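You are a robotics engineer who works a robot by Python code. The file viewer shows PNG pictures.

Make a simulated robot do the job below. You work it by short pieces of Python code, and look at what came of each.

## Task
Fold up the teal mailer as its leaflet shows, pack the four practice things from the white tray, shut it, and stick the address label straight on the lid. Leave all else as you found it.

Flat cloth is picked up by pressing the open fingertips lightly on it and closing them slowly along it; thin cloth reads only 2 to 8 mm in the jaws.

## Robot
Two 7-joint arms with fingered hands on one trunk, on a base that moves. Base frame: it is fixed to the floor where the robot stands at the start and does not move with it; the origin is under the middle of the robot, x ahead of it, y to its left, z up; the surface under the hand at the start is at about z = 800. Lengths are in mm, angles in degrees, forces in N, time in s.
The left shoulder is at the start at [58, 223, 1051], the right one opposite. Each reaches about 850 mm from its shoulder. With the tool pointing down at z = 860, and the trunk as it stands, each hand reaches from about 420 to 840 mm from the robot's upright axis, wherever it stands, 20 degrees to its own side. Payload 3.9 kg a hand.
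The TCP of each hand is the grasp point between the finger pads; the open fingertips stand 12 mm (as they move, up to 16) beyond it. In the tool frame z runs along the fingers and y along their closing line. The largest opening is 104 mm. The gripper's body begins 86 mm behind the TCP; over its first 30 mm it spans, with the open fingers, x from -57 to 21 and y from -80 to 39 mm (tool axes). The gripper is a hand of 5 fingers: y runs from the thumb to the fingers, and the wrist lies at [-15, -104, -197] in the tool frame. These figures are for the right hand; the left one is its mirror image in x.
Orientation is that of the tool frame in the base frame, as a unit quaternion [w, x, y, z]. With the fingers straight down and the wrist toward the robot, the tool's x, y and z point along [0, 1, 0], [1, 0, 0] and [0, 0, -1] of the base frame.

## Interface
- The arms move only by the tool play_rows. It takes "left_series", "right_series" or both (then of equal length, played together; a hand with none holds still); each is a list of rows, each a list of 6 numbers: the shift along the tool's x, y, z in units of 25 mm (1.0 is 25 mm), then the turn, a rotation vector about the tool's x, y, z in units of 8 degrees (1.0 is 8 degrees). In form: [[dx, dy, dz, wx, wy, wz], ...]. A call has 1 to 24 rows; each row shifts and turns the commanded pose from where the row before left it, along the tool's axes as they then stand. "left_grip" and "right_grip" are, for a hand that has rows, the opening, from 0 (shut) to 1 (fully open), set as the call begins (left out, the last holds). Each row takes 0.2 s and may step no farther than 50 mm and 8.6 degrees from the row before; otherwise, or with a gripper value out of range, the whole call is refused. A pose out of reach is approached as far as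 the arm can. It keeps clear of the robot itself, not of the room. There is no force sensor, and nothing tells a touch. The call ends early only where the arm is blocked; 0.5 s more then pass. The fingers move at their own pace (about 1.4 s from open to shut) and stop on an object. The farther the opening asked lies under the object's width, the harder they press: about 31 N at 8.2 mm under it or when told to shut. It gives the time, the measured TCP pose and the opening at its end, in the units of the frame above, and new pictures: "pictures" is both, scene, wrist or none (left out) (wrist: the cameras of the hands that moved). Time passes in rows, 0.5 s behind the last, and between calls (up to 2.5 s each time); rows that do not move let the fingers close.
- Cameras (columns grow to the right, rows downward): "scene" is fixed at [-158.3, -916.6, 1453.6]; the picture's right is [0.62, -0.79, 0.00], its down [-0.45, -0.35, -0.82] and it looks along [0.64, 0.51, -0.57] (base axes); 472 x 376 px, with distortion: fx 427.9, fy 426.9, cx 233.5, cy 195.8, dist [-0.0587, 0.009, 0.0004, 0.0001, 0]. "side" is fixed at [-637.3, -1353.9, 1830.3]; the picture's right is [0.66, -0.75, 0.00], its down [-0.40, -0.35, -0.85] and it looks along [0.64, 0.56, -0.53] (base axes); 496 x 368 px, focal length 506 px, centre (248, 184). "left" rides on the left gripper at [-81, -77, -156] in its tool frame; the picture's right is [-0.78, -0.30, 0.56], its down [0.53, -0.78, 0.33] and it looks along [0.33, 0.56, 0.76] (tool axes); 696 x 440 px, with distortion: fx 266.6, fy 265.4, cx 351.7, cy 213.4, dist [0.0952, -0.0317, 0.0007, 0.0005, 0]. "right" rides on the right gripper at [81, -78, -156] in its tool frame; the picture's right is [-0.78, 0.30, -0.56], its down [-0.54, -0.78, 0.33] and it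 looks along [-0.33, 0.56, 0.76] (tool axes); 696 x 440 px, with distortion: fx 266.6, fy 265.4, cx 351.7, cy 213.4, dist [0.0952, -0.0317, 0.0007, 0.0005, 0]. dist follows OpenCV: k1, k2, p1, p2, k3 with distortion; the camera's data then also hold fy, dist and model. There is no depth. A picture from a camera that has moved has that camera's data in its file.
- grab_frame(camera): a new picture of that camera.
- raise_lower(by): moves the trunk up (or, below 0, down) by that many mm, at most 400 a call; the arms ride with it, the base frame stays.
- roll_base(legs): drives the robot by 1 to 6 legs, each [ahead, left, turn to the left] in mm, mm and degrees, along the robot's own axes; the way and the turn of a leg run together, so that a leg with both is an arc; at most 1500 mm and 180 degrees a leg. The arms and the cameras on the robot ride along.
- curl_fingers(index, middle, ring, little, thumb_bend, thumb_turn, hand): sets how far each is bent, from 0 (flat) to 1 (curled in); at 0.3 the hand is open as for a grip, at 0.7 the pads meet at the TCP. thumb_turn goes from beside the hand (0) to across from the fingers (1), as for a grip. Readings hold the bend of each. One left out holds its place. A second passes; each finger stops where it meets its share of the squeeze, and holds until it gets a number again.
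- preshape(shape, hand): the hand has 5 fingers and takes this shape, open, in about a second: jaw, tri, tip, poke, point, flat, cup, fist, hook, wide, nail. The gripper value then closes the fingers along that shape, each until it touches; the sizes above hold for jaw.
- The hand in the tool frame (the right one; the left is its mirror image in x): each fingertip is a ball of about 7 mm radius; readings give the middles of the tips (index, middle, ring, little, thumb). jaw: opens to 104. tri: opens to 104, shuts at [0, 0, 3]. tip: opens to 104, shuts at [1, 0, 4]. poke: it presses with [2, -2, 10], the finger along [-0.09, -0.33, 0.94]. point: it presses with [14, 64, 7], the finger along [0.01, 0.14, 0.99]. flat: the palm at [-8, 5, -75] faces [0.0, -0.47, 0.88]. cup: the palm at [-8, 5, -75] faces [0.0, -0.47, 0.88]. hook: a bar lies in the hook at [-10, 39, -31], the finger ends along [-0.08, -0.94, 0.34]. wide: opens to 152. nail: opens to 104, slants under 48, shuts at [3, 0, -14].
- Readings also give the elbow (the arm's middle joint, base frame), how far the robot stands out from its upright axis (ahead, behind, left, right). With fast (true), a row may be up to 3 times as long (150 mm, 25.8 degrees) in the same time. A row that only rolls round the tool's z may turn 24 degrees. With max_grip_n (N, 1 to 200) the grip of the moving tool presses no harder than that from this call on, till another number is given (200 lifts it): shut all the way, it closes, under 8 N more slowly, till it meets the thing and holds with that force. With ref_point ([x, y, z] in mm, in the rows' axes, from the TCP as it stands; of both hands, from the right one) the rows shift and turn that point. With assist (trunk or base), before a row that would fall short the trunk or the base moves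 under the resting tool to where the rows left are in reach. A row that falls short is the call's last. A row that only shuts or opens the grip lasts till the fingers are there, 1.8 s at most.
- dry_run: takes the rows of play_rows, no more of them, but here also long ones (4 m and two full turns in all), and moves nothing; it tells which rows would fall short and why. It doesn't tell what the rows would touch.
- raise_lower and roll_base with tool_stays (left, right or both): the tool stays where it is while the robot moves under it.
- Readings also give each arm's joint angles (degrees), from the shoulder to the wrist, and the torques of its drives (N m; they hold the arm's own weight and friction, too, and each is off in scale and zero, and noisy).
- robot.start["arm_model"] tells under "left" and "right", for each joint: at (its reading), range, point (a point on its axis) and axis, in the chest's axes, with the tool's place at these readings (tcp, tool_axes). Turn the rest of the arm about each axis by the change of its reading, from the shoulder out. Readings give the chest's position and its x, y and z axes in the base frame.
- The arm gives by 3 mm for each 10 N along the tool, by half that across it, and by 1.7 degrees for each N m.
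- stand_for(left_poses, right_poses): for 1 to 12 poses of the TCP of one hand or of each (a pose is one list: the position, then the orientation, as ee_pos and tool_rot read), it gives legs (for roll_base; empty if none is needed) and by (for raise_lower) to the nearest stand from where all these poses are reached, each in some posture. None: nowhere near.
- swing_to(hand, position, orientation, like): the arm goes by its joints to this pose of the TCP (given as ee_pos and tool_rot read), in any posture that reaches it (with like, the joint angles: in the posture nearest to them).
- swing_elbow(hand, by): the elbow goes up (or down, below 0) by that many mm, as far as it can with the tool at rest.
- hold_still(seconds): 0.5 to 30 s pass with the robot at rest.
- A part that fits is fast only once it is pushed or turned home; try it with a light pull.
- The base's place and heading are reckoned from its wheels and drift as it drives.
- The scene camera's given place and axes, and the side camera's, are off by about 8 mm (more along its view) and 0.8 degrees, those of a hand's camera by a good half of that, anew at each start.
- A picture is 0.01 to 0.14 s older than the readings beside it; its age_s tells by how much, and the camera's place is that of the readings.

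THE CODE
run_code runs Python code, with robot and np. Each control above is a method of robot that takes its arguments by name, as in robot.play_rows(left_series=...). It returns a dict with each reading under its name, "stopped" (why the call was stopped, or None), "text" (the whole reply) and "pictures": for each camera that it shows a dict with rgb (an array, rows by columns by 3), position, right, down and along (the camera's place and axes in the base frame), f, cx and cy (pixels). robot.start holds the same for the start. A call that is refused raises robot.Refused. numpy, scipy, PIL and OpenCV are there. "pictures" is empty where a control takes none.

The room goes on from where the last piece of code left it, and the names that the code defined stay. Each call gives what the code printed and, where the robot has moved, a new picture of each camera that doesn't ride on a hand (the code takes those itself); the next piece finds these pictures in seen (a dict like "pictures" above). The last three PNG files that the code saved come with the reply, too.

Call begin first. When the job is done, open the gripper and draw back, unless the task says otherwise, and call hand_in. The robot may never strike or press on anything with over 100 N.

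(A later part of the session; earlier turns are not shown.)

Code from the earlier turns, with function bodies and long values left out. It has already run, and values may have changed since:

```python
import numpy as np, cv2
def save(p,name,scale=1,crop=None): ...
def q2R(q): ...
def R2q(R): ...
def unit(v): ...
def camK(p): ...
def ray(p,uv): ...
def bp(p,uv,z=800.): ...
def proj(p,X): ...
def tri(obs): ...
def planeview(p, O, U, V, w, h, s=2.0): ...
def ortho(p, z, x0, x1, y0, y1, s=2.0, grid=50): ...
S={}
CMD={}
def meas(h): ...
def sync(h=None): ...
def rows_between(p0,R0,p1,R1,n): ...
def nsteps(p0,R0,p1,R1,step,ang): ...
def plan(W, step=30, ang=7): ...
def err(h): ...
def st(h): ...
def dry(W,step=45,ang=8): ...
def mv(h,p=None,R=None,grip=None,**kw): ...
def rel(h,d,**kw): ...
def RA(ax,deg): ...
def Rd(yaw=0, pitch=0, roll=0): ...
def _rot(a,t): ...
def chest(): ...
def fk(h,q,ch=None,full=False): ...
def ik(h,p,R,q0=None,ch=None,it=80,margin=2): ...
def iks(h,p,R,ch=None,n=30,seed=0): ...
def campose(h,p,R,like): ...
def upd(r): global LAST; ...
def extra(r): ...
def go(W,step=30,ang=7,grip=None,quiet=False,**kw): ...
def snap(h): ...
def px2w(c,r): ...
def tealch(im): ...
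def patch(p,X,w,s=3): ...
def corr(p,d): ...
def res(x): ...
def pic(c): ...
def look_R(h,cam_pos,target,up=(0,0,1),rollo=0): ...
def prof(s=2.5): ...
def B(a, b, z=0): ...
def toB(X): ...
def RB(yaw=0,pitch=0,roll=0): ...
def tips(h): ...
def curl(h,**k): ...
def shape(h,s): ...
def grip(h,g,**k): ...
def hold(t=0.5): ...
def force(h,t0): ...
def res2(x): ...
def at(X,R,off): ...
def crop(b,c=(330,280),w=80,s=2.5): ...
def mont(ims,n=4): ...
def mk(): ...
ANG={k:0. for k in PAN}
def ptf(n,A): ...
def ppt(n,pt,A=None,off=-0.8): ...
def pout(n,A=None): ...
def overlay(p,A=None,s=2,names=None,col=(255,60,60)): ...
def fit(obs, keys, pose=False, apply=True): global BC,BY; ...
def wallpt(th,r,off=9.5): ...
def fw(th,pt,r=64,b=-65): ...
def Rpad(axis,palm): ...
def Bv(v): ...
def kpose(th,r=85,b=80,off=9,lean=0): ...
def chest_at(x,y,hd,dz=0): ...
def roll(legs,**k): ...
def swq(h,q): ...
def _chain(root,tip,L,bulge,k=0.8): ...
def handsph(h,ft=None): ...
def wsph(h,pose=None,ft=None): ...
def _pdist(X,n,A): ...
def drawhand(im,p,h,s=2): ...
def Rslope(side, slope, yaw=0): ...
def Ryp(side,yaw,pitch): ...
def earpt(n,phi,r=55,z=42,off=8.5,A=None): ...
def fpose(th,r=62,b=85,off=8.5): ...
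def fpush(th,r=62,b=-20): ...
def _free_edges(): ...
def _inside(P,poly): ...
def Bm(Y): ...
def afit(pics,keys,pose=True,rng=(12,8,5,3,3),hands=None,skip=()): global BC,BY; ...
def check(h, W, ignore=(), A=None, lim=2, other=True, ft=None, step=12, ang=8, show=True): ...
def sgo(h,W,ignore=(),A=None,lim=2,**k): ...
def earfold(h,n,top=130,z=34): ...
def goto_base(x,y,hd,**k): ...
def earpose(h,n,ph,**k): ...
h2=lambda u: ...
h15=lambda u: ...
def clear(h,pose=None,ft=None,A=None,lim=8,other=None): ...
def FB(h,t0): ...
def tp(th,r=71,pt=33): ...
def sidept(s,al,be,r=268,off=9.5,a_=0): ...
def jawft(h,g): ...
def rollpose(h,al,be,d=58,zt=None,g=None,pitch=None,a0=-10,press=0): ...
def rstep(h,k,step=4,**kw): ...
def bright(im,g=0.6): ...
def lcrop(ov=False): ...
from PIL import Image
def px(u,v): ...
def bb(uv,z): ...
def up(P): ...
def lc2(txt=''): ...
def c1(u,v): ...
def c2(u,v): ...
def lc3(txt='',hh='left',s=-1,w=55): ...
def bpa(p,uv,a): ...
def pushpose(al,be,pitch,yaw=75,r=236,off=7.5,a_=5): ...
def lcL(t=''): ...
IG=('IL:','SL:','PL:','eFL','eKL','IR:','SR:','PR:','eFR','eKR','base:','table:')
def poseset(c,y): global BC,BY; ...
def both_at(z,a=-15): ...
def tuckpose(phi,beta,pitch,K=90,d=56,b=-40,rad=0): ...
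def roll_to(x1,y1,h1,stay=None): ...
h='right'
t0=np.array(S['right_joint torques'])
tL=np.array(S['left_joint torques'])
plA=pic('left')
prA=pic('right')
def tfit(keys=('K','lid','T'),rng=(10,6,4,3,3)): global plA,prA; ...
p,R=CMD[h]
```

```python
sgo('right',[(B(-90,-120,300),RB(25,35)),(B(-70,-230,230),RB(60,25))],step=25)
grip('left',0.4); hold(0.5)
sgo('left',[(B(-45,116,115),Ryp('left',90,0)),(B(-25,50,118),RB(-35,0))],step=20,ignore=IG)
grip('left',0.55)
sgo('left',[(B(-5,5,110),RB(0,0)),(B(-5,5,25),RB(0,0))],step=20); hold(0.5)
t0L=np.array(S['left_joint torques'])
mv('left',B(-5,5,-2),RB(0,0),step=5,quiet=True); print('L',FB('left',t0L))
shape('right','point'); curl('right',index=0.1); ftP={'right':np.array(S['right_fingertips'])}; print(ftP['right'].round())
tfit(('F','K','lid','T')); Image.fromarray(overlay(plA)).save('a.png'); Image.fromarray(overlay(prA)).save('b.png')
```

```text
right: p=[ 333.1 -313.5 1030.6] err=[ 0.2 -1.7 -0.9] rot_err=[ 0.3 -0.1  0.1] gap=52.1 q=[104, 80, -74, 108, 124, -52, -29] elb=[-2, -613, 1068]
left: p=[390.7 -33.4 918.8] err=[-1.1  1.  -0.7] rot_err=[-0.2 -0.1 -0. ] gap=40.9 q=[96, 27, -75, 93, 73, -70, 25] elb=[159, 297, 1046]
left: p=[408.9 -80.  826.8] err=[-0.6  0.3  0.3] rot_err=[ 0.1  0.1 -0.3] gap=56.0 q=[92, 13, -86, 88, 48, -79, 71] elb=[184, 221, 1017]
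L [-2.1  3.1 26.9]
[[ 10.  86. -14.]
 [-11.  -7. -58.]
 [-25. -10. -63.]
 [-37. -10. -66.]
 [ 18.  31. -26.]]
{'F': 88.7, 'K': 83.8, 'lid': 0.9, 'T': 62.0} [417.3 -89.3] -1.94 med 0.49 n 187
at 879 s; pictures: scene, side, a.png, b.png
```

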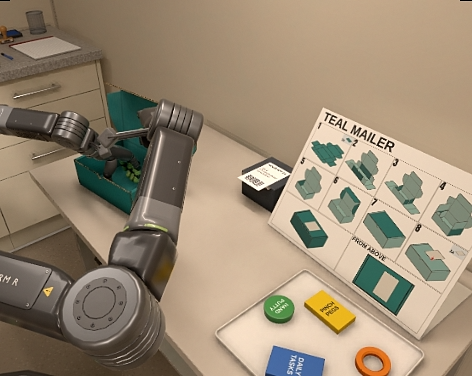

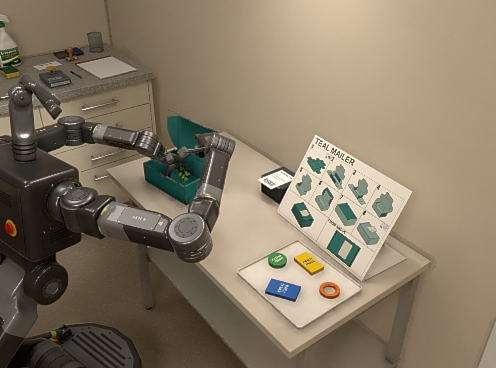

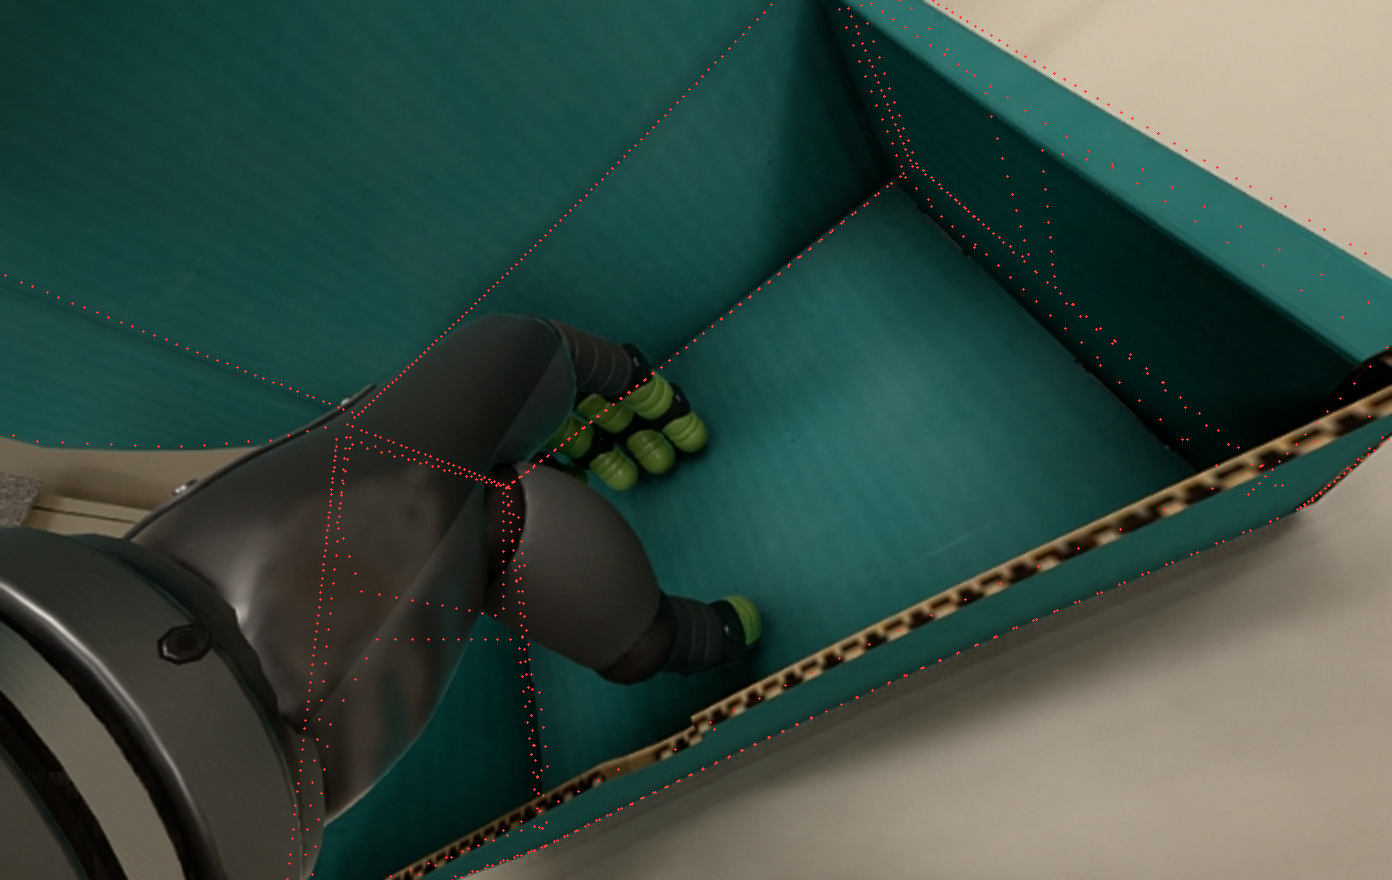

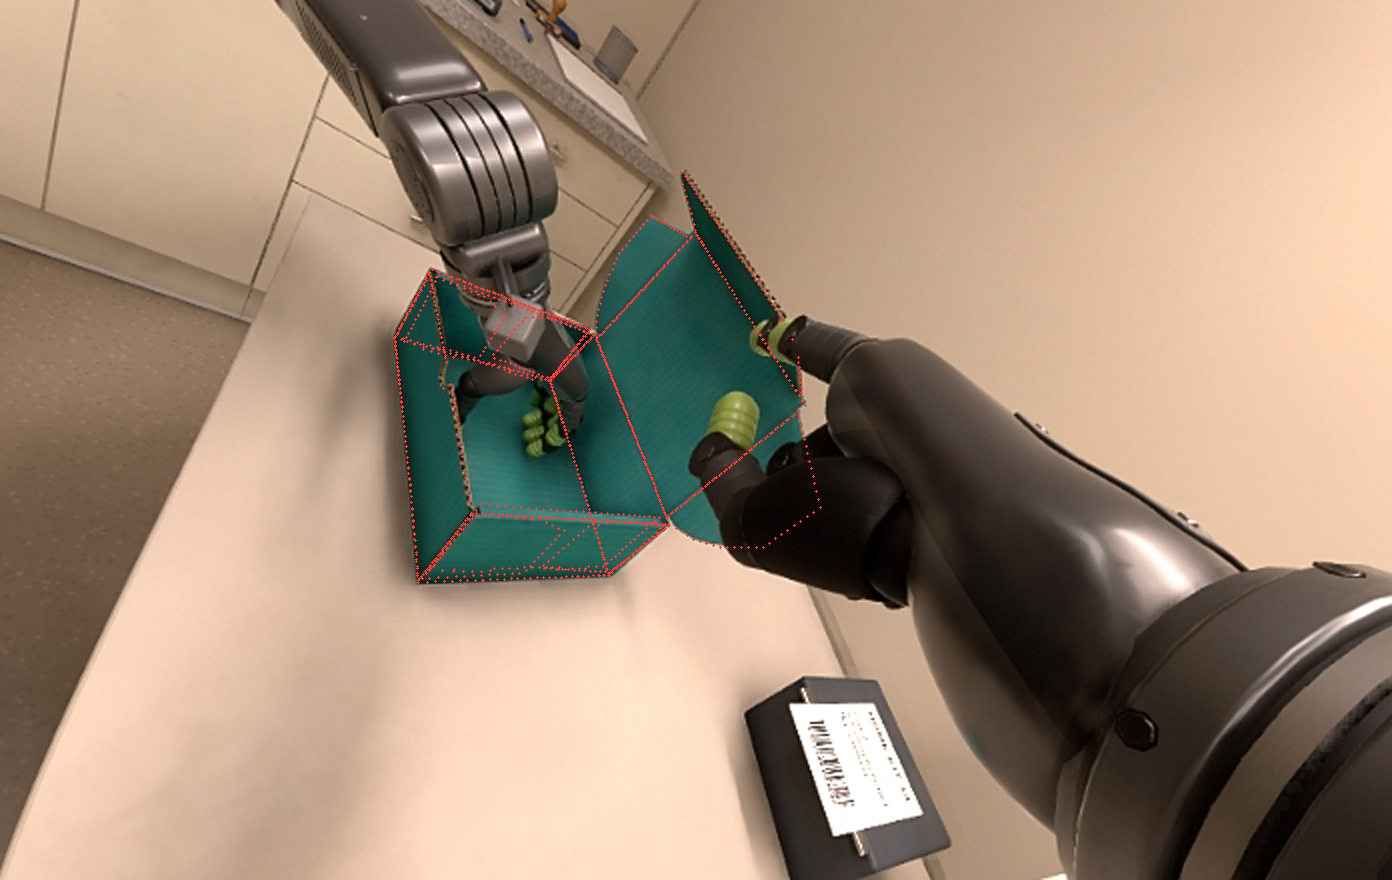

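```python
def dustpose(h,th,phi,yaw,pitch=22,r=52,af=220,off=7.8):
    s=1 if h=='left' else -1; k='DL' if s>0 else 'DR'
    A_={k:th,'lid':phi+90-ANG['K']}
    P=ppt(k,(af,s*(110.5+r)),{**ANG,**A_},-0.8-off)
    return at(B(*P),Ryp(h,yaw,pitch),ftP[h][0]),A_
DS=[(0,-5,92),(10,0,92),(25,5,90),(45,8,88),(68,5,84),(90,0,78),(110,-4,70),(122,-6,65),(132,-8,60)]
h='right'
pre=[at(B(40,-225,165),Ryp(h,80,22),ftP[h][0]),at(B(115,-215,150),Ryp(h,90,22),ftP[h][0]),dustpose(h,0,-5,92,off=22)[0]]
DP=[dustpose(h,*k) for k in DS]
print(dry({h:pre+[w for w,_ in DP]}))
check(h,pre,lim=12)
for k,(w,A_) in zip(DS,DP): print(k,toB(w[0]).round(),clear(h,w,ftP[h],{**ANG,**A_},lim=25,other=wsph('left')),'| L',clear('left',None,None,{**ANG,**A_},lim=10))
```

```text
right hand would fall short: row 5, 6 (row 5: the arm is stretched; short by 7.0 mm and 1.0 degrees; another posture of the arm reaches the last pose; with assist the robot looks for a place from which the rows are in reach)
right fingertips at the last pose, as now bent (base frame): [[464.0, -173.0, 948.0], [427.0, -271.0, 955.0], [437.0, -283.0, 959.0], [447.0, -291.0, 962.0], [428.0, -217.0, 940.0]]
(0, -5, 92) [ 111. -237.   97.] DR:index2:-1 DR:index3:-1 DR:index1:7 | L base:thumb3:1 base:middle3:2 base:index3:3 F:thumb1:4 F:thumb2:7 F:thumb3:8 table:thumb3:3
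(10, 0, 92) [  96. -237.   98.] DR:index3:-0 DR:index2:1 DR:index1:11 | L base:thumb3:1 base:middle3:2 base:index3:3 F:thumb1:4 F:thumb2:7 F:thumb3:8 table:thumb3:3
(25, 5, 90) [  74. -235.   96.] DR:index3:-1 DR:index2:4 DR:index1:16 | L base:thumb3:1 base:middle3:2 base:index3:3 F:thumb1:4 F:thumb2:7 F:thumb3:8 table:thumb3:3
(45, 8, 88) [  52. -228.   93.] DR:index3:-1 DR:index2:7 DR:index1:22 | L base:thumb3:1 base:middle3:2 base:index3:3 F:thumb1:4 F:thumb2:7 F:thumb3:8 table:thumb3:3
(68, 5, 84) [  36. -212.   94.] DR:index3:-1 DR:index2:9 | L base:thumb3:1 base:middle3:2 base:index3:3 F:thumb1:4 F:thumb2:7 F:thumb3:8 table:thumb3:3
(90, 0, 78) [  27. -193.   98.] DR:index3:-0 DR:index2:10 | L base:thumb3:1 base:middle3:2 base:index3:3 F:thumb1:4 F:thumb2:7 F:thumb3:8 table:thumb3:3
(110, -4, 70) [  22. -174.  101.] DR:index3:-0 DR:index2:10 | L base:thumb3:1 base:middle3:2 base:index3:3 F:thumb1:4 F:thumb2:7 F:thumb3:8 table:thumb3:3
(122, -6, 65) [  21. -161.  102.] DR:index3:-0 DR:index2:11 | L base:thumb3:1 base:middle3:2 base:index3:3 F:thumb1:4 F:thumb2:7 F:thumb3:8 table:thumb3:3
(132, -8, 60) [  22. -151.  103.] DR:index3:-0 DR:index2:11 | L base:thumb3:1 base:middle3:2 base:index3:3 F:thumb1:4 F:thumb2:7 F:thumb3:8 table:thumb3:3
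at 879 s; pictures: scene, side
```

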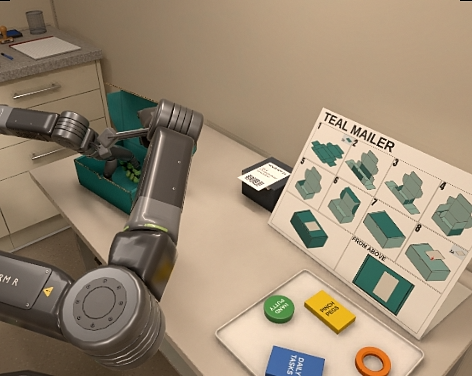

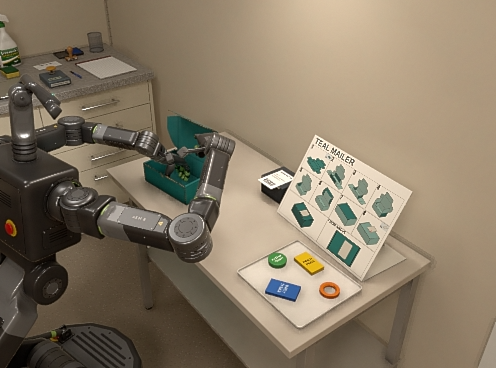

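```python
roll_to(-90,-88,2,'both')
mv('left',B(-5,5,-2),RB(0,0),step=5,quiet=True); st('left')
tfit(('K','lid','T'))
pre=[at(B(40,-225,165),Ryp(h,80,22),ftP[h][0]),at(B(115,-215,150),Ryp(h,90,22),ftP[h][0]),dustpose(h,0,-5,92,off=22)[0]]
DP=[dustpose(h,*k) for k in DS]
print(dry({h:pre+[w for w,_ in DP]}))
sgo(h,pre,step=20,lim=5)
for i in range(0,4):
    assert go({h:[DP[i][0]]},step=6,ang=4,quiet=True); ANG.update(DP[i][1])
tfit(('lid','DR'),rng=(16,10,6,4,3)); Image.fromarray(overlay(prA)).save('b.png')
```

```text
roll None {} [-89.5, -89.3, 2.1]
left: p=[414.3 -87.  814. ] err=[ 1.8 -2.9 14.5] rot_err=[-0.7 -0.3  0.2] gap=55.8 q=[89, 19, -87, 107, 44, -87, 84] elb=[266, 238, 1003]
{'K': 83.0, 'lid': 1.6, 'T': 61.7} [415.7 -88.2] -1.78 med 0.4 n 176
every row is in reach
right fingertips at the last pose, as now bent (base frame): [[466.0, -171.0, 947.0], [429.0, -270.0, 954.0], [439.0, -281.0, 958.0], [449.0, -289.0, 960.0], [430.0, -215.0, 939.0]]
right: p=[ 536.2 -330.   896.7] err=[ 1.7 -1.4 -0.3] rot_err=[ 0.  -0.1 -0.1] gap=41.7 q=[94, 39, -79, 39, 140, -89, -88] elb=[249, -490, 1035]
{'lid': 21.9, 'DR': 38.0} [414.6 -91.6] -0.62 med 1.39 n 128
at 893 s; pictures: scene, side, b.png
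```

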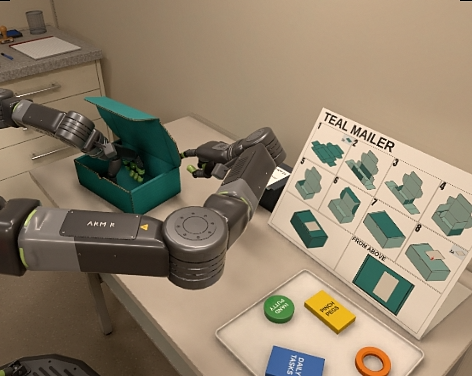

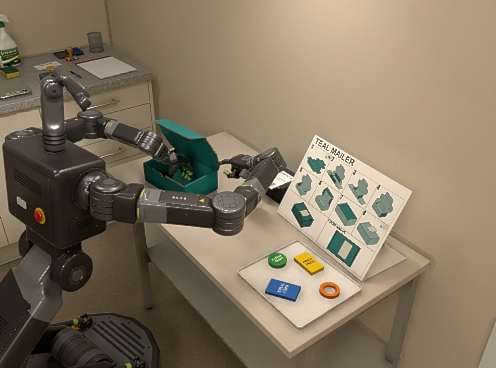

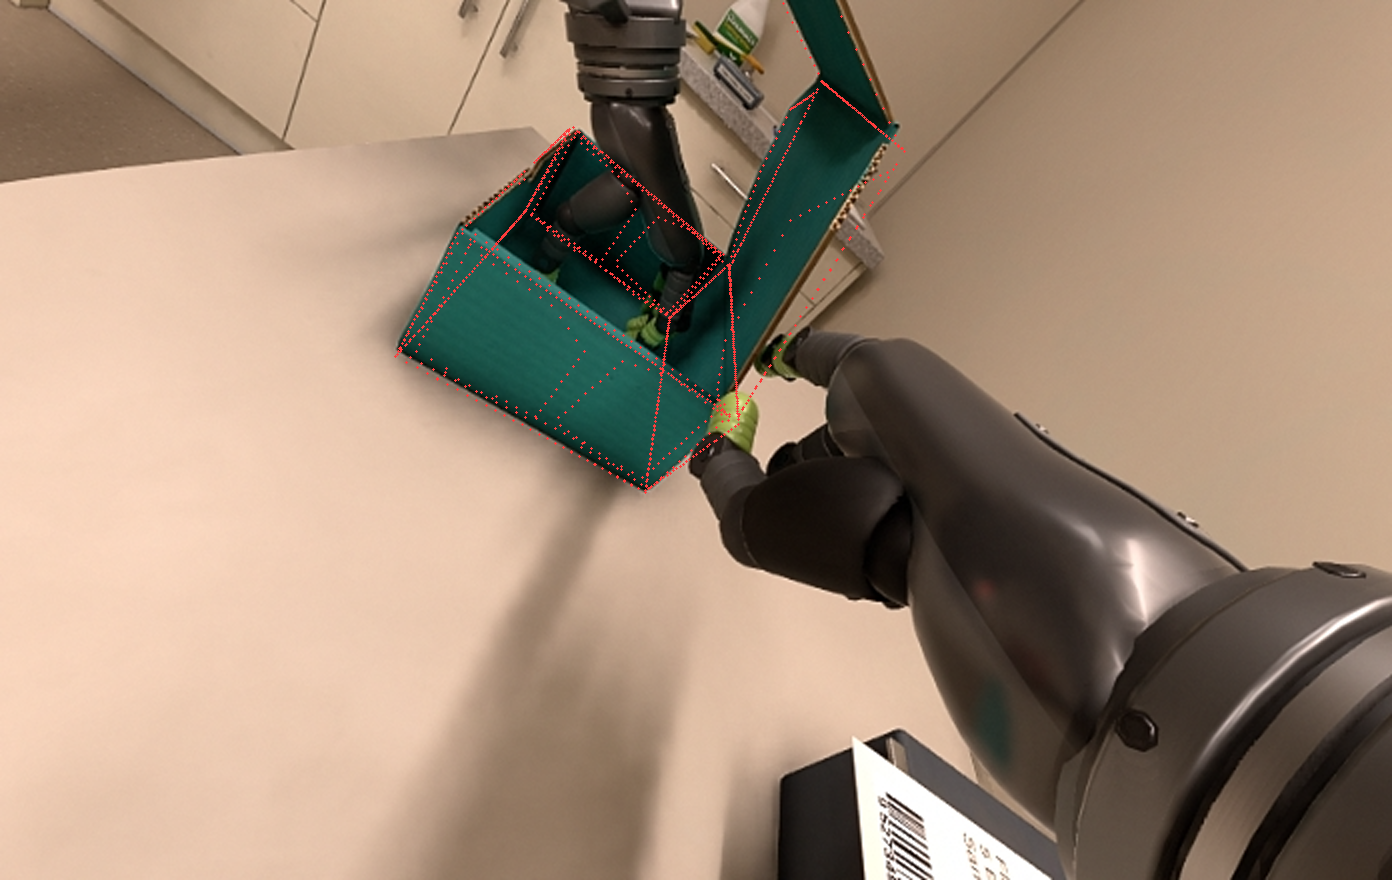

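```python
poseset((415.7,-88.2),-1.78)
fit([(prA,'DR',(273.6,-179),(836,226)),(prA,'lid',(303,-110.5),(897,127)),(prA,'lid',(303,110.5),(822,80)),(prA,'K',(154,118),(727,262)),(prA,'lid',(154,-110.5),(724,392))],['K','lid','DR'])
print(toB(tips(h))[0], ppt('DR',(220,-162.5),ANG,-8.6), ppt('DR',(220,-110.5),ANG,0))
Image.fromarray(overlay(prA)).save('b.png')
```

```text
{'K': np.float64(92.1), 'lid': np.float64(10.1), 'DR': np.float64(18.0)} [415.7 -88.2] -1.78 res [-0.9  1.4 -0.   2.9 -0.6 -2.5 -2.7 -2.7 -1.8  4.7]
[  55.2 -157.5  132.3] [  51.1 -162.4  139.5] [  58.8 -110.3  141.2]
at 893 s; pictures: b.png
```

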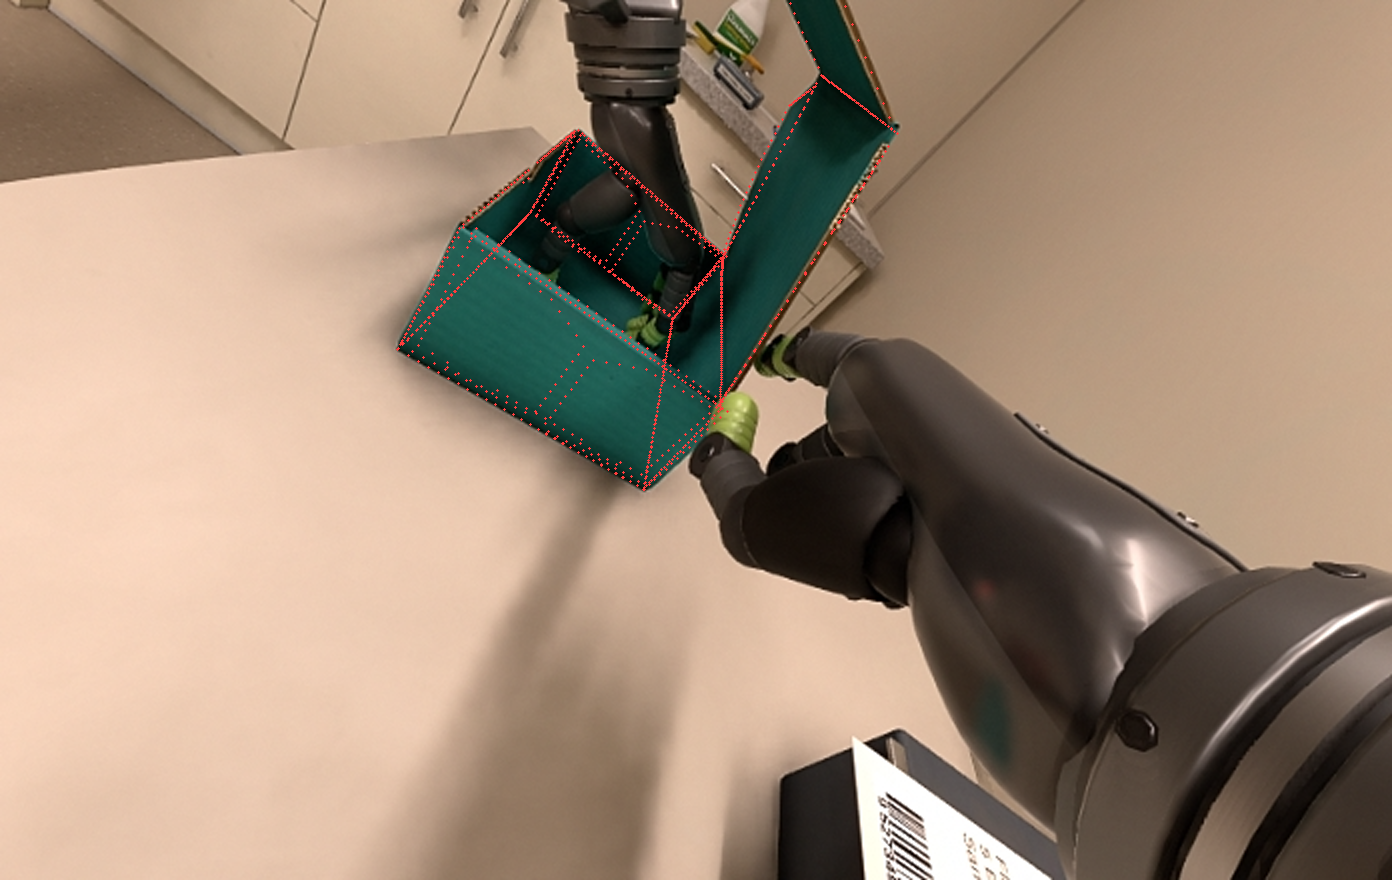

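```python
ANG['K']=91
for k in [(35,15,88),(55,15,86),(75,12,82),(92,7,76),(110,3,68)]:
    w,A_=dustpose(h,*k); assert go({h:[w]},step=6,ang=4,quiet=True); ANG.update(A_)
plA=pic('left'); prA=pic('right'); Image.fromarray(overlay(prA)).save('b.png'); Image.fromarray(overlay(plA)).save('a.png'); print(toB(tips(h))[0])
```

```text
[  25.9 -108.4  132.2]
at 899 s; pictures: scene, side, b.png, a.png
```

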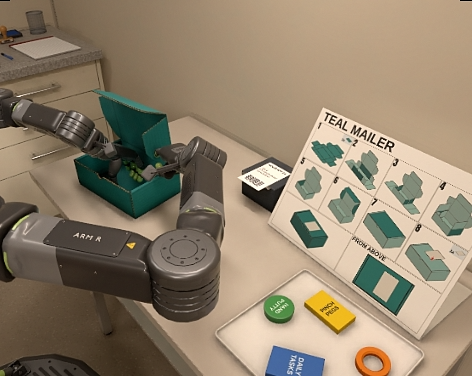

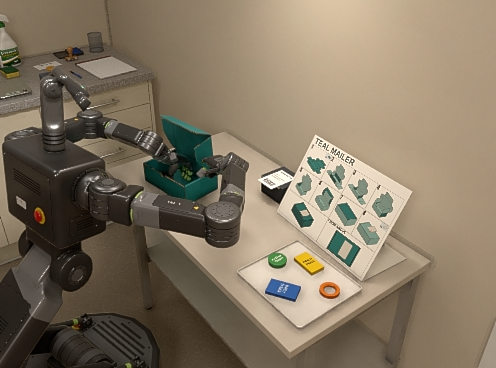

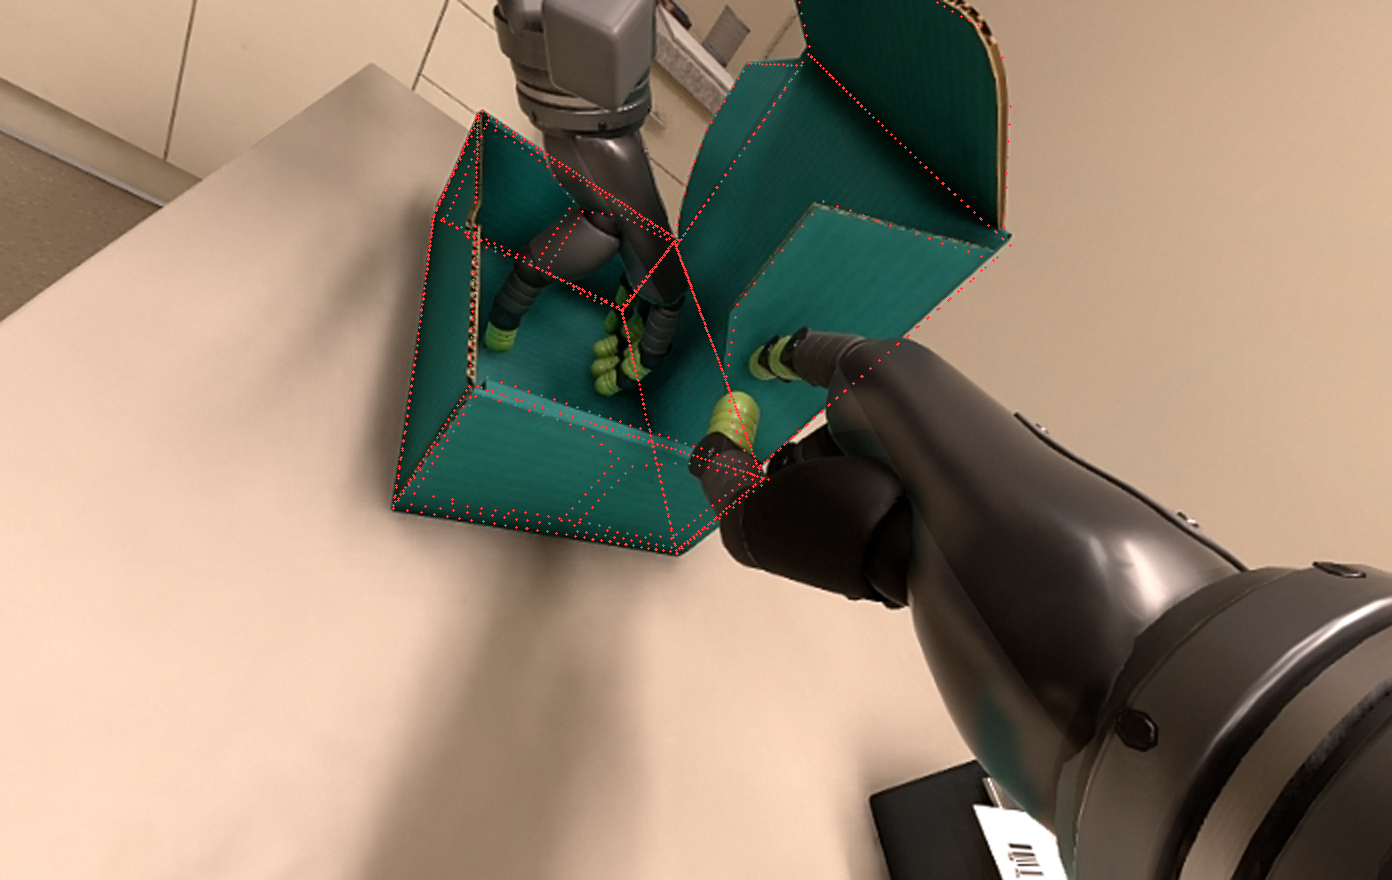

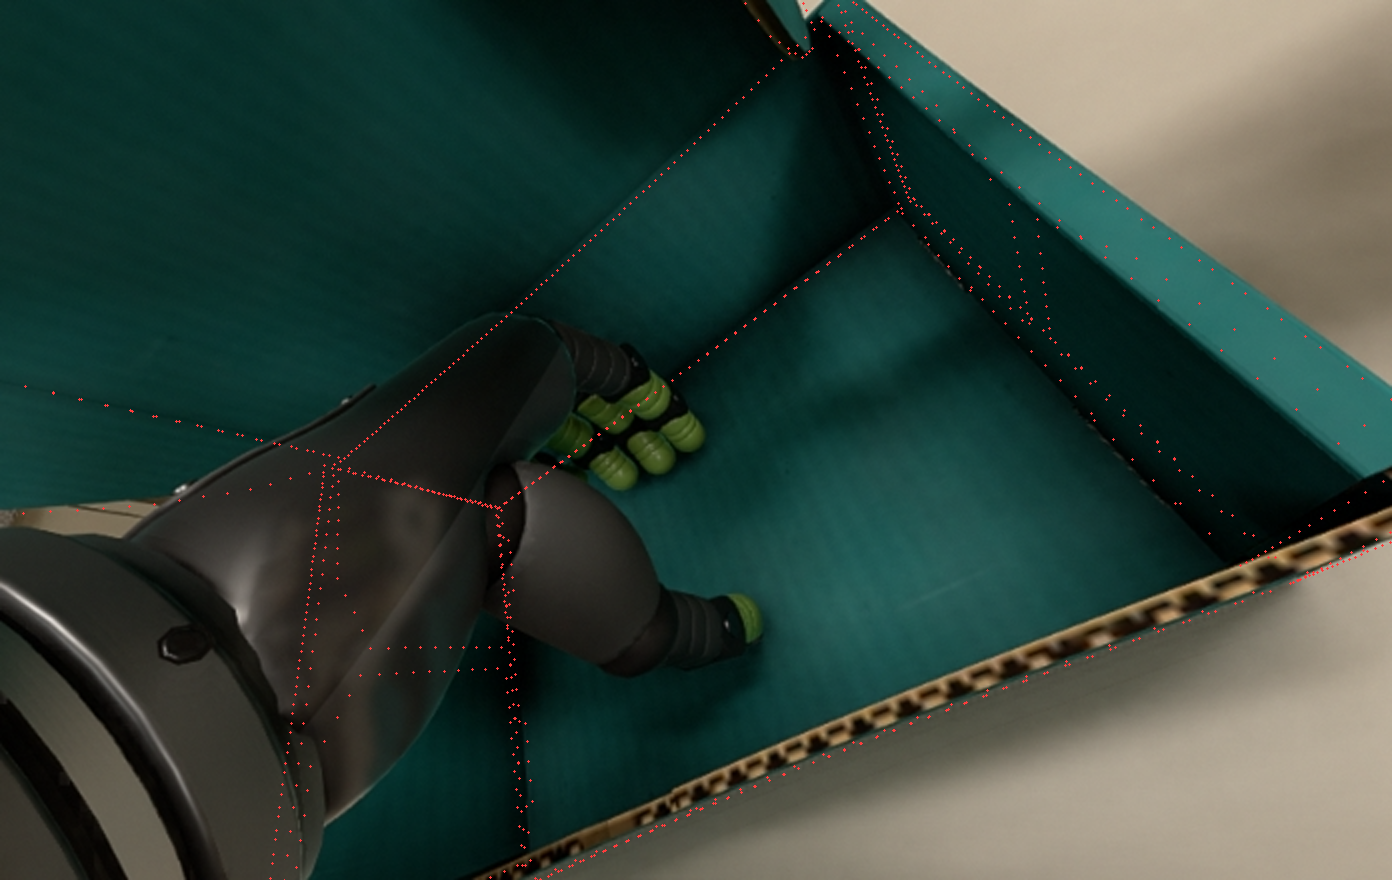

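```python
def dfit(h,k,keys=None,rng=(14,9,6,4,3,3)):
    global prA
    p=pic(h); afit([p],list(keys or ('K','lid',k)),pose=False,skip=('IR','PR','eFR','eKR','IL','PL','eFL','eKL'),rng=rng); return p
for k in [(122,0,63),(135,-2,58)]:
    w,A_=dustpose(h,*k); assert go({h:[w]},step=5,ang=4,quiet=True); ANG.update(A_)
p=dfit(h,'DR'); Image.fromarray(overlay(p)).save('a.png')
W=[dustpose(h,110,0,64)[0],dustpose(h,88,0,68)[0],dustpose(h,88,0,68,off=40)[0]]
assert go({h:W},step=8,ang=4,quiet=True); ANG.update(DR=94,lid=0)
p=dfit(h,'DR'); Image.fromarray(overlay(p)).save('b.png')
```

```text
{'K': 95.0, 'lid': -7.9, 'DR': 121.3} [415.7 -88.2] -1.78 med 1.0 n 98
{'K': 87.4, 'lid': 3.6, 'DR': 92.7} [415.7 -88.2] -1.78 med 0.51 n 127
at 905 s; pictures: scene, side, a.png, b.png
```

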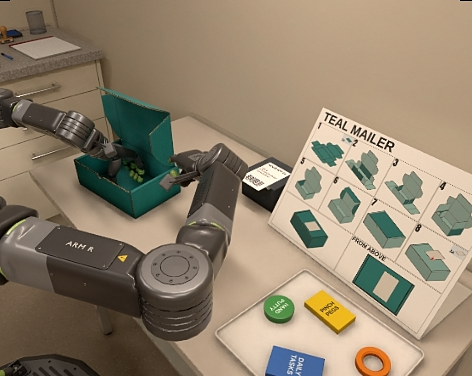

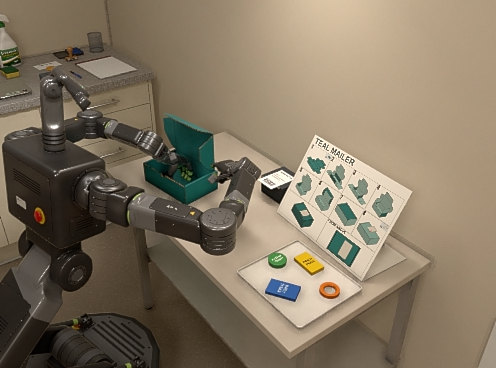

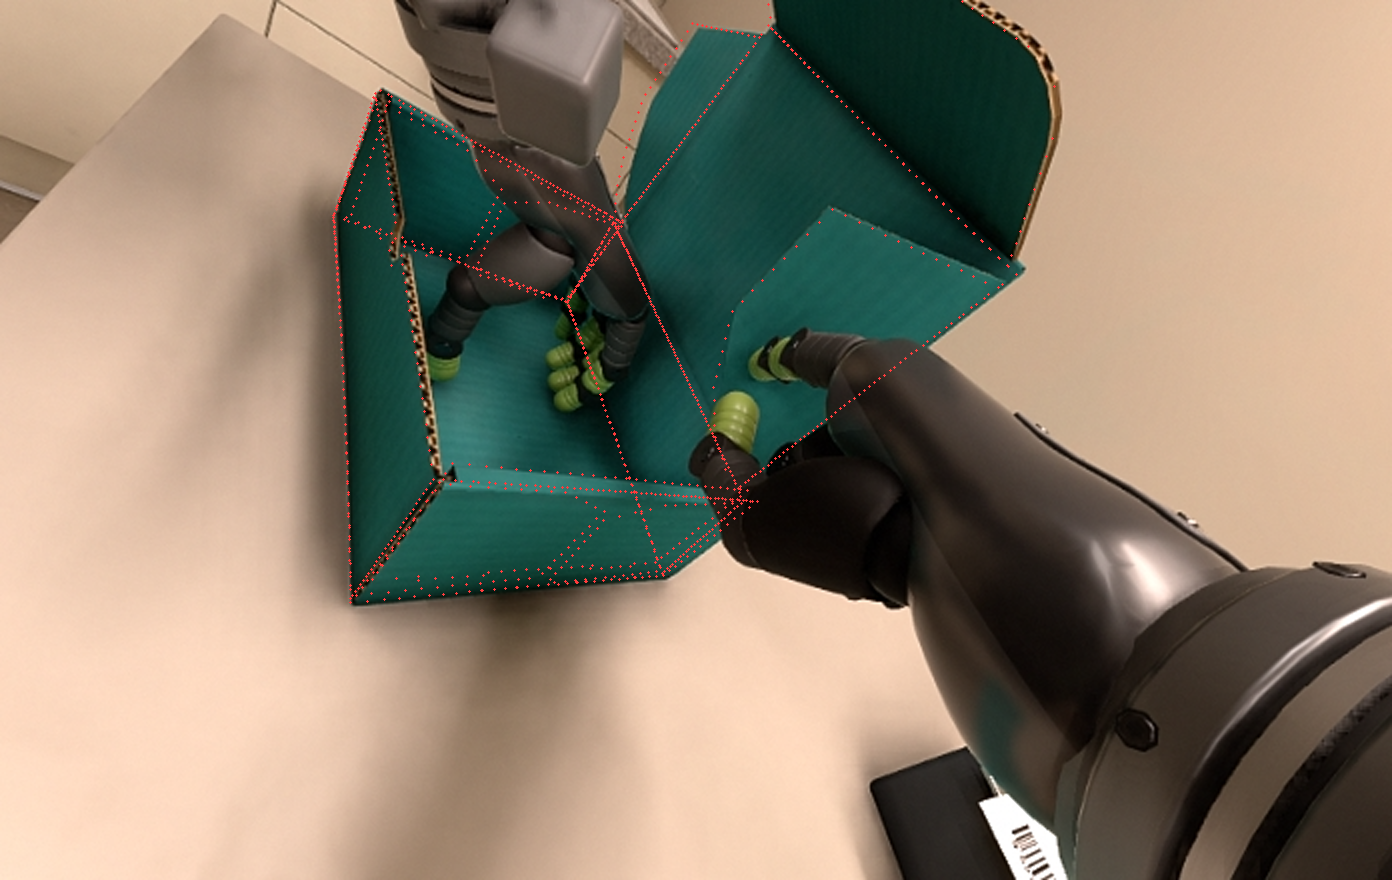

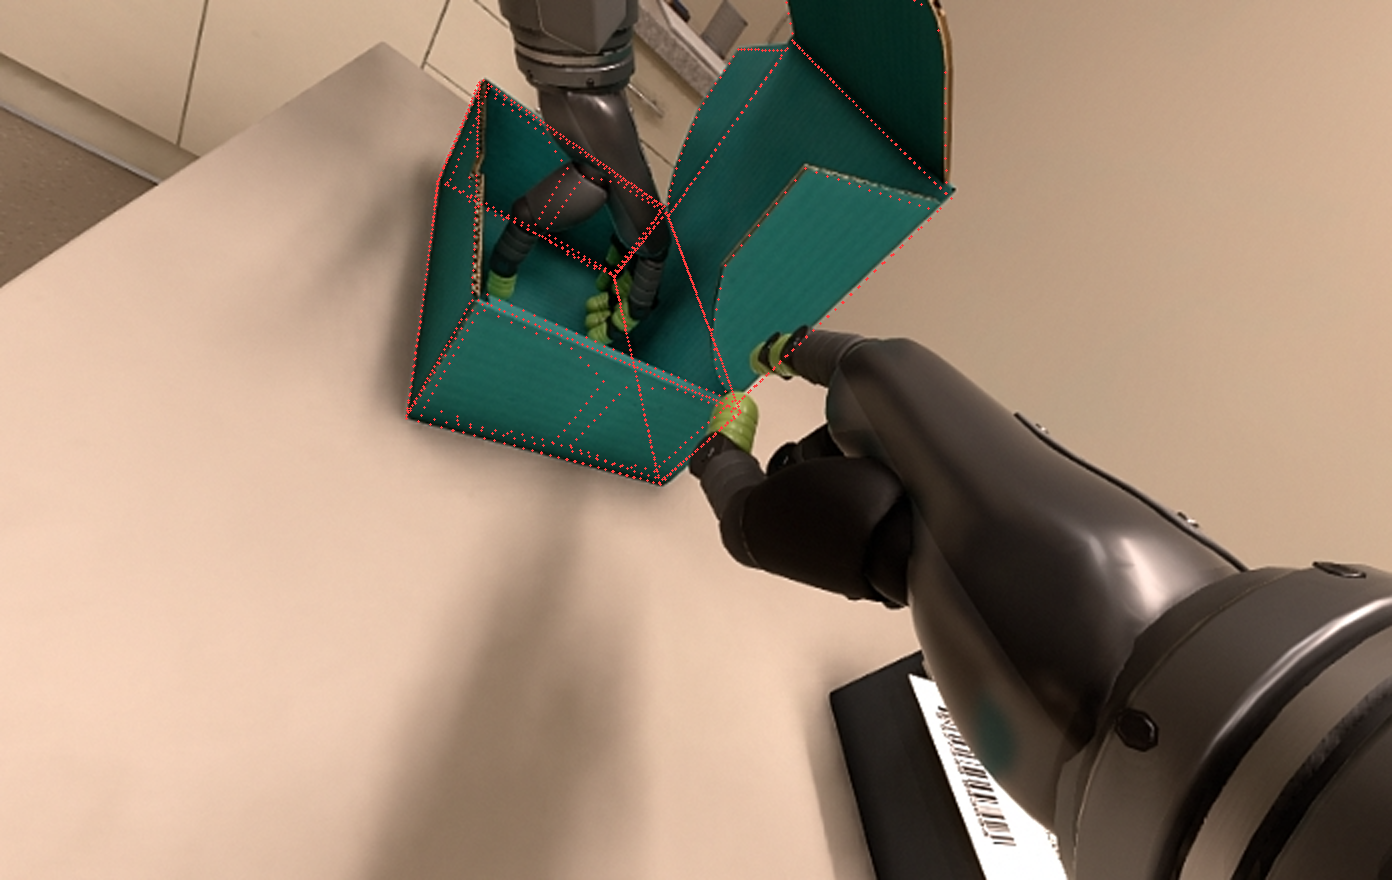

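```python
sgo('right',[(B(-70,-220,190),RB(50,20))],step=20,ignore=('DR:index',))
shape('right','jaw'); grip('right',0.55)
sgo('left',[(B(-5,5,35),RB(0,0)),(B(-30,20,120),RB(-5,5)),(B(-60,150,170),RB(-40,15)),(B(-70,230,200),RB(-60,22))],step=22,ignore=('base:','table:','F:thumb'))
shape('left','point'); curl('left',index=0.1); ftP['left']=np.array(S['left_fingertips']); print(ftP['left'].round().tolist())
sgo('right',[(B(-60,-60,150),RB(15,10)),(B(-20,-5,120),RB(0,3))],step=22)
tfit(('F','K','lid','T','DR','DL')); Image.fromarray(overlay(plA)).save('a.png'); Image.fromarray(overlay(prA)).save('b.png')
```

```text
right: p=[ 339.2 -306.9  990.6] err=[ 0.3 -1.  -0.9] rot_err=[ 0.1 -0.  -0.1] gap=38.7 q=[100, 87, -73, 129, 105, -47, -3] elb=[24, -634, 1064]
left: p=[ 353.7  144.2 1000.7] err=[ 0.8  0.3 -0.8] rot_err=[-0.2  0.2  0.1] gap=56.3 q=[89, 76, -61, 114, 123, -55, -30] elb=[41, 455, 1049]
[[-9.0, 85.0, -13.0], [10.0, -6.0, -58.0], [25.0, -10.0, -63.0], [37.0, -10.0, -67.0], [-18.0, 31.0, -27.0]]
right: p=[396.7 -93.3 920.4] err=[ 1.1 -0.7 -1.1] rot_err=[-0.1 -0.1  0.2] gap=57.1 q=[108, 23, -88, 116, 60, -95, 94] elb=[286, -410, 1102]
{'F': 88.5, 'K': 88.1, 'lid': 3.2, 'T': 60.1, 'DR': 87.9, 'DL': 0.0} [416.4 -86. ] -2.22 med 0.48 n 214
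at 920 s; pictures: scene, side, a.png, b.png
```

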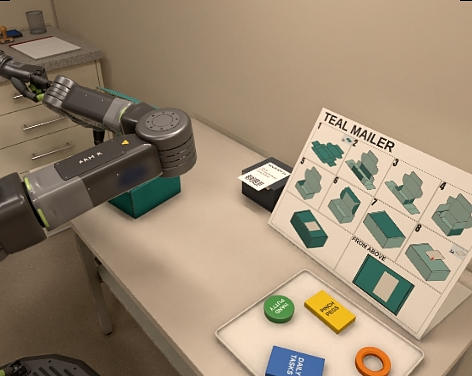

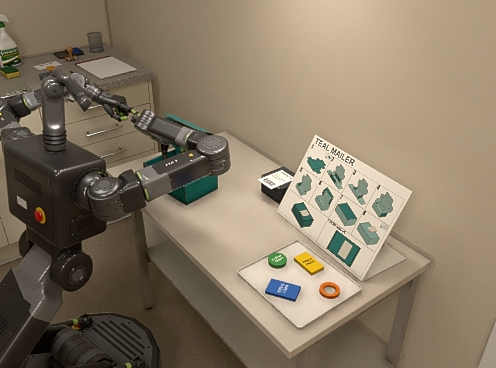

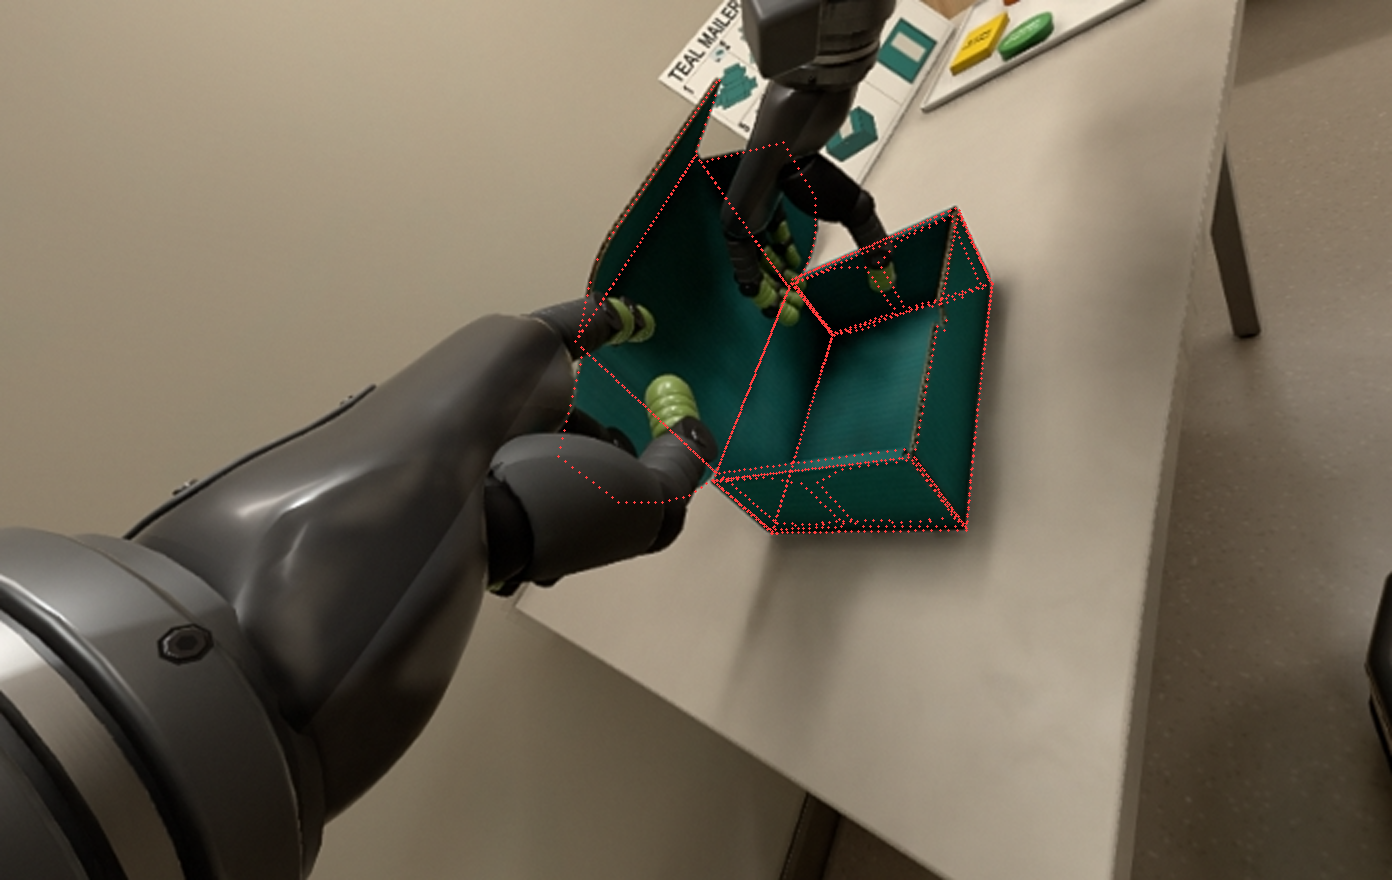

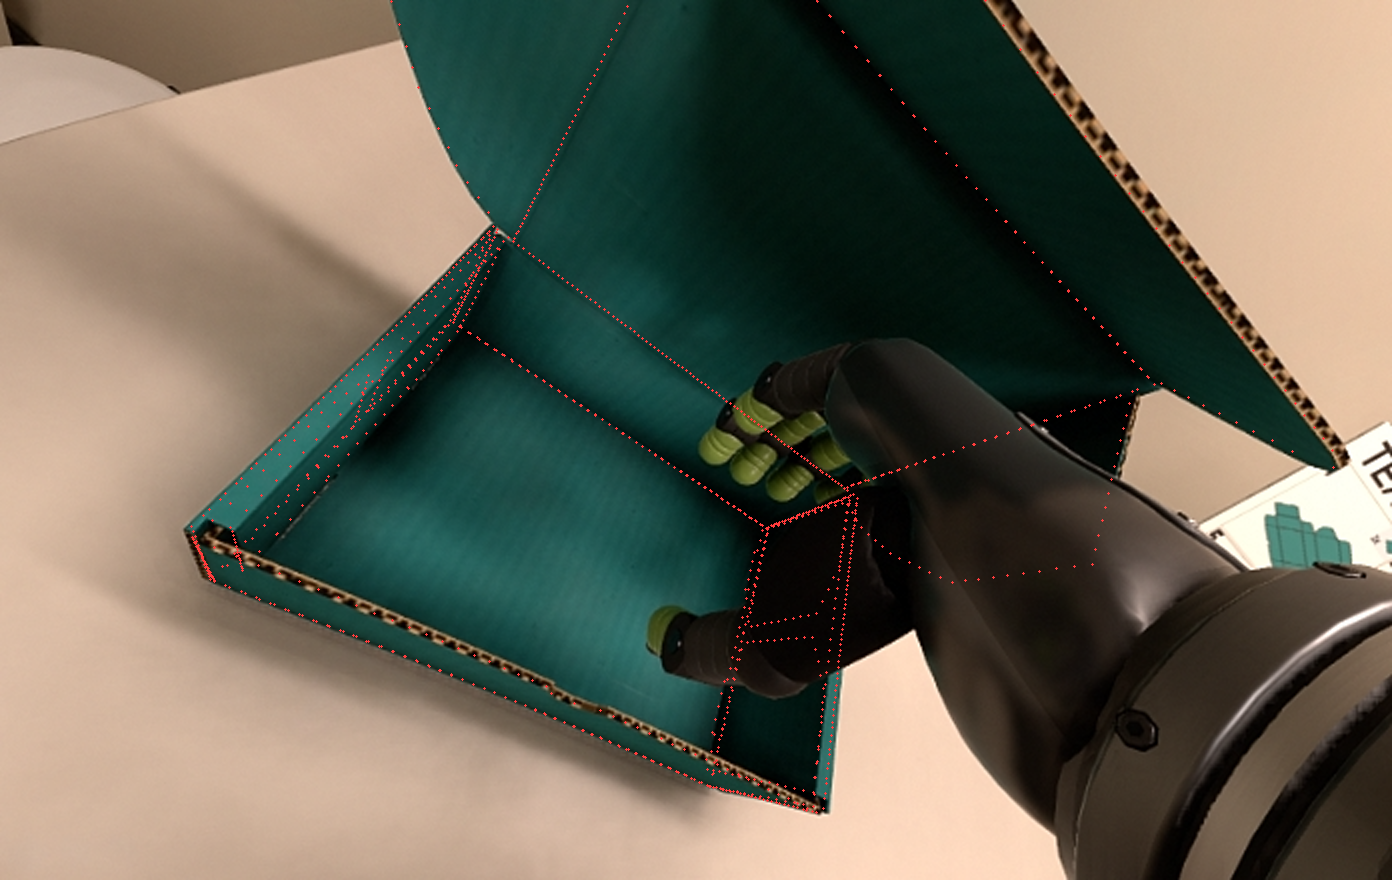

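```python
sgo('right',[(B(0,-5,70),RB(0,0)),(B(0,-5,25),RB(0,0))],step=20); hold(0.5)
t0R=np.array(S['right_joint torques'])
mv('right',B(0,-5,-1),RB(0,0),step=5,quiet=True); print('R',FB('right',t0R))
h='left'; ph0=ANG['K']+ANG['lid']-90
pre=[at(B(40,225,165),Ryp(h,80,22),ftP[h][0]),at(B(110,215,150),Ryp(h,90,22),ftP[h][0]),dustpose(h,0,ph0,92,off=22)[0]]
DS=[(0,ph0,92),(8,6,92),(20,12,90),(35,15,88),(55,15,86),(75,12,82),(92,7,76),(110,3,68)]
w0=dustpose(h,*DS[0]); K0=ANG['K']; ANG['K']=91
DP=[w0]+[dustpose(h,*k) for k in DS[1:]]; ANG['K']=K0
print(dry({h:pre+[w for w,_ in DP]}))
sgo(h,pre,step=20,lim=5)
ANG['K']=91
for w,A_ in DP:
    assert go({h:[w]},step=6,ang=4,quiet=True); ANG.update(A_)
plA=pic('left'); Image.fromarray(overlay(plA)).save('a.png'); print(toB(tips(h))[0])
```

```text
right: p=[416.  -91.3 825.5] err=[-0.2 -0.3 -1. ] rot_err=[0.  0.2 0.1] gap=57.1 q=[98, 23, -94, 110, 50, -88, 94] elb=[288, -407, 1047]
R [-0.5 -4.3 27. ]
left hand would fall short: row 6 (row 6: joint 4 at its end (1 is at the shoulder); short by 18.0 mm and 2.0 degrees; another posture of the arm reaches the last pose; with assist the robot looks for a place from which the rows are in reach)
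left fingertips at the last pose, as now bent (base frame): [[442.0, 13.0, 940.0], [425.0, 115.0, 947.0], [437.0, 125.0, 951.0], [448.0, 130.0, 954.0], [414.0, 62.0, 933.0]]
EXTRA {'left hand out of reach, approached as far as the arm can': 'row 13 (row 13: the arm is stretched; short by 19.0 mm and 2.0 degrees)'}
STOPPED None
left: p=[528.5 200.2 908.6] err=[-8.  54.8  7.3] rot_err=[-0.   0.2  4.2] gap=42.3 q=[97, 25, -65, 11, 125, -105, -97] elb=[263, 266, 1050]
Traceback (most recent call last):
  File "code139", line 10, in <module>
    sgo(h,pre,step=20,lim=5)
    ~~~^^^^^^^^^^^^^^^^^^^^^
RuntimeError: stopped
at 927 s; pictures: scene, side
```

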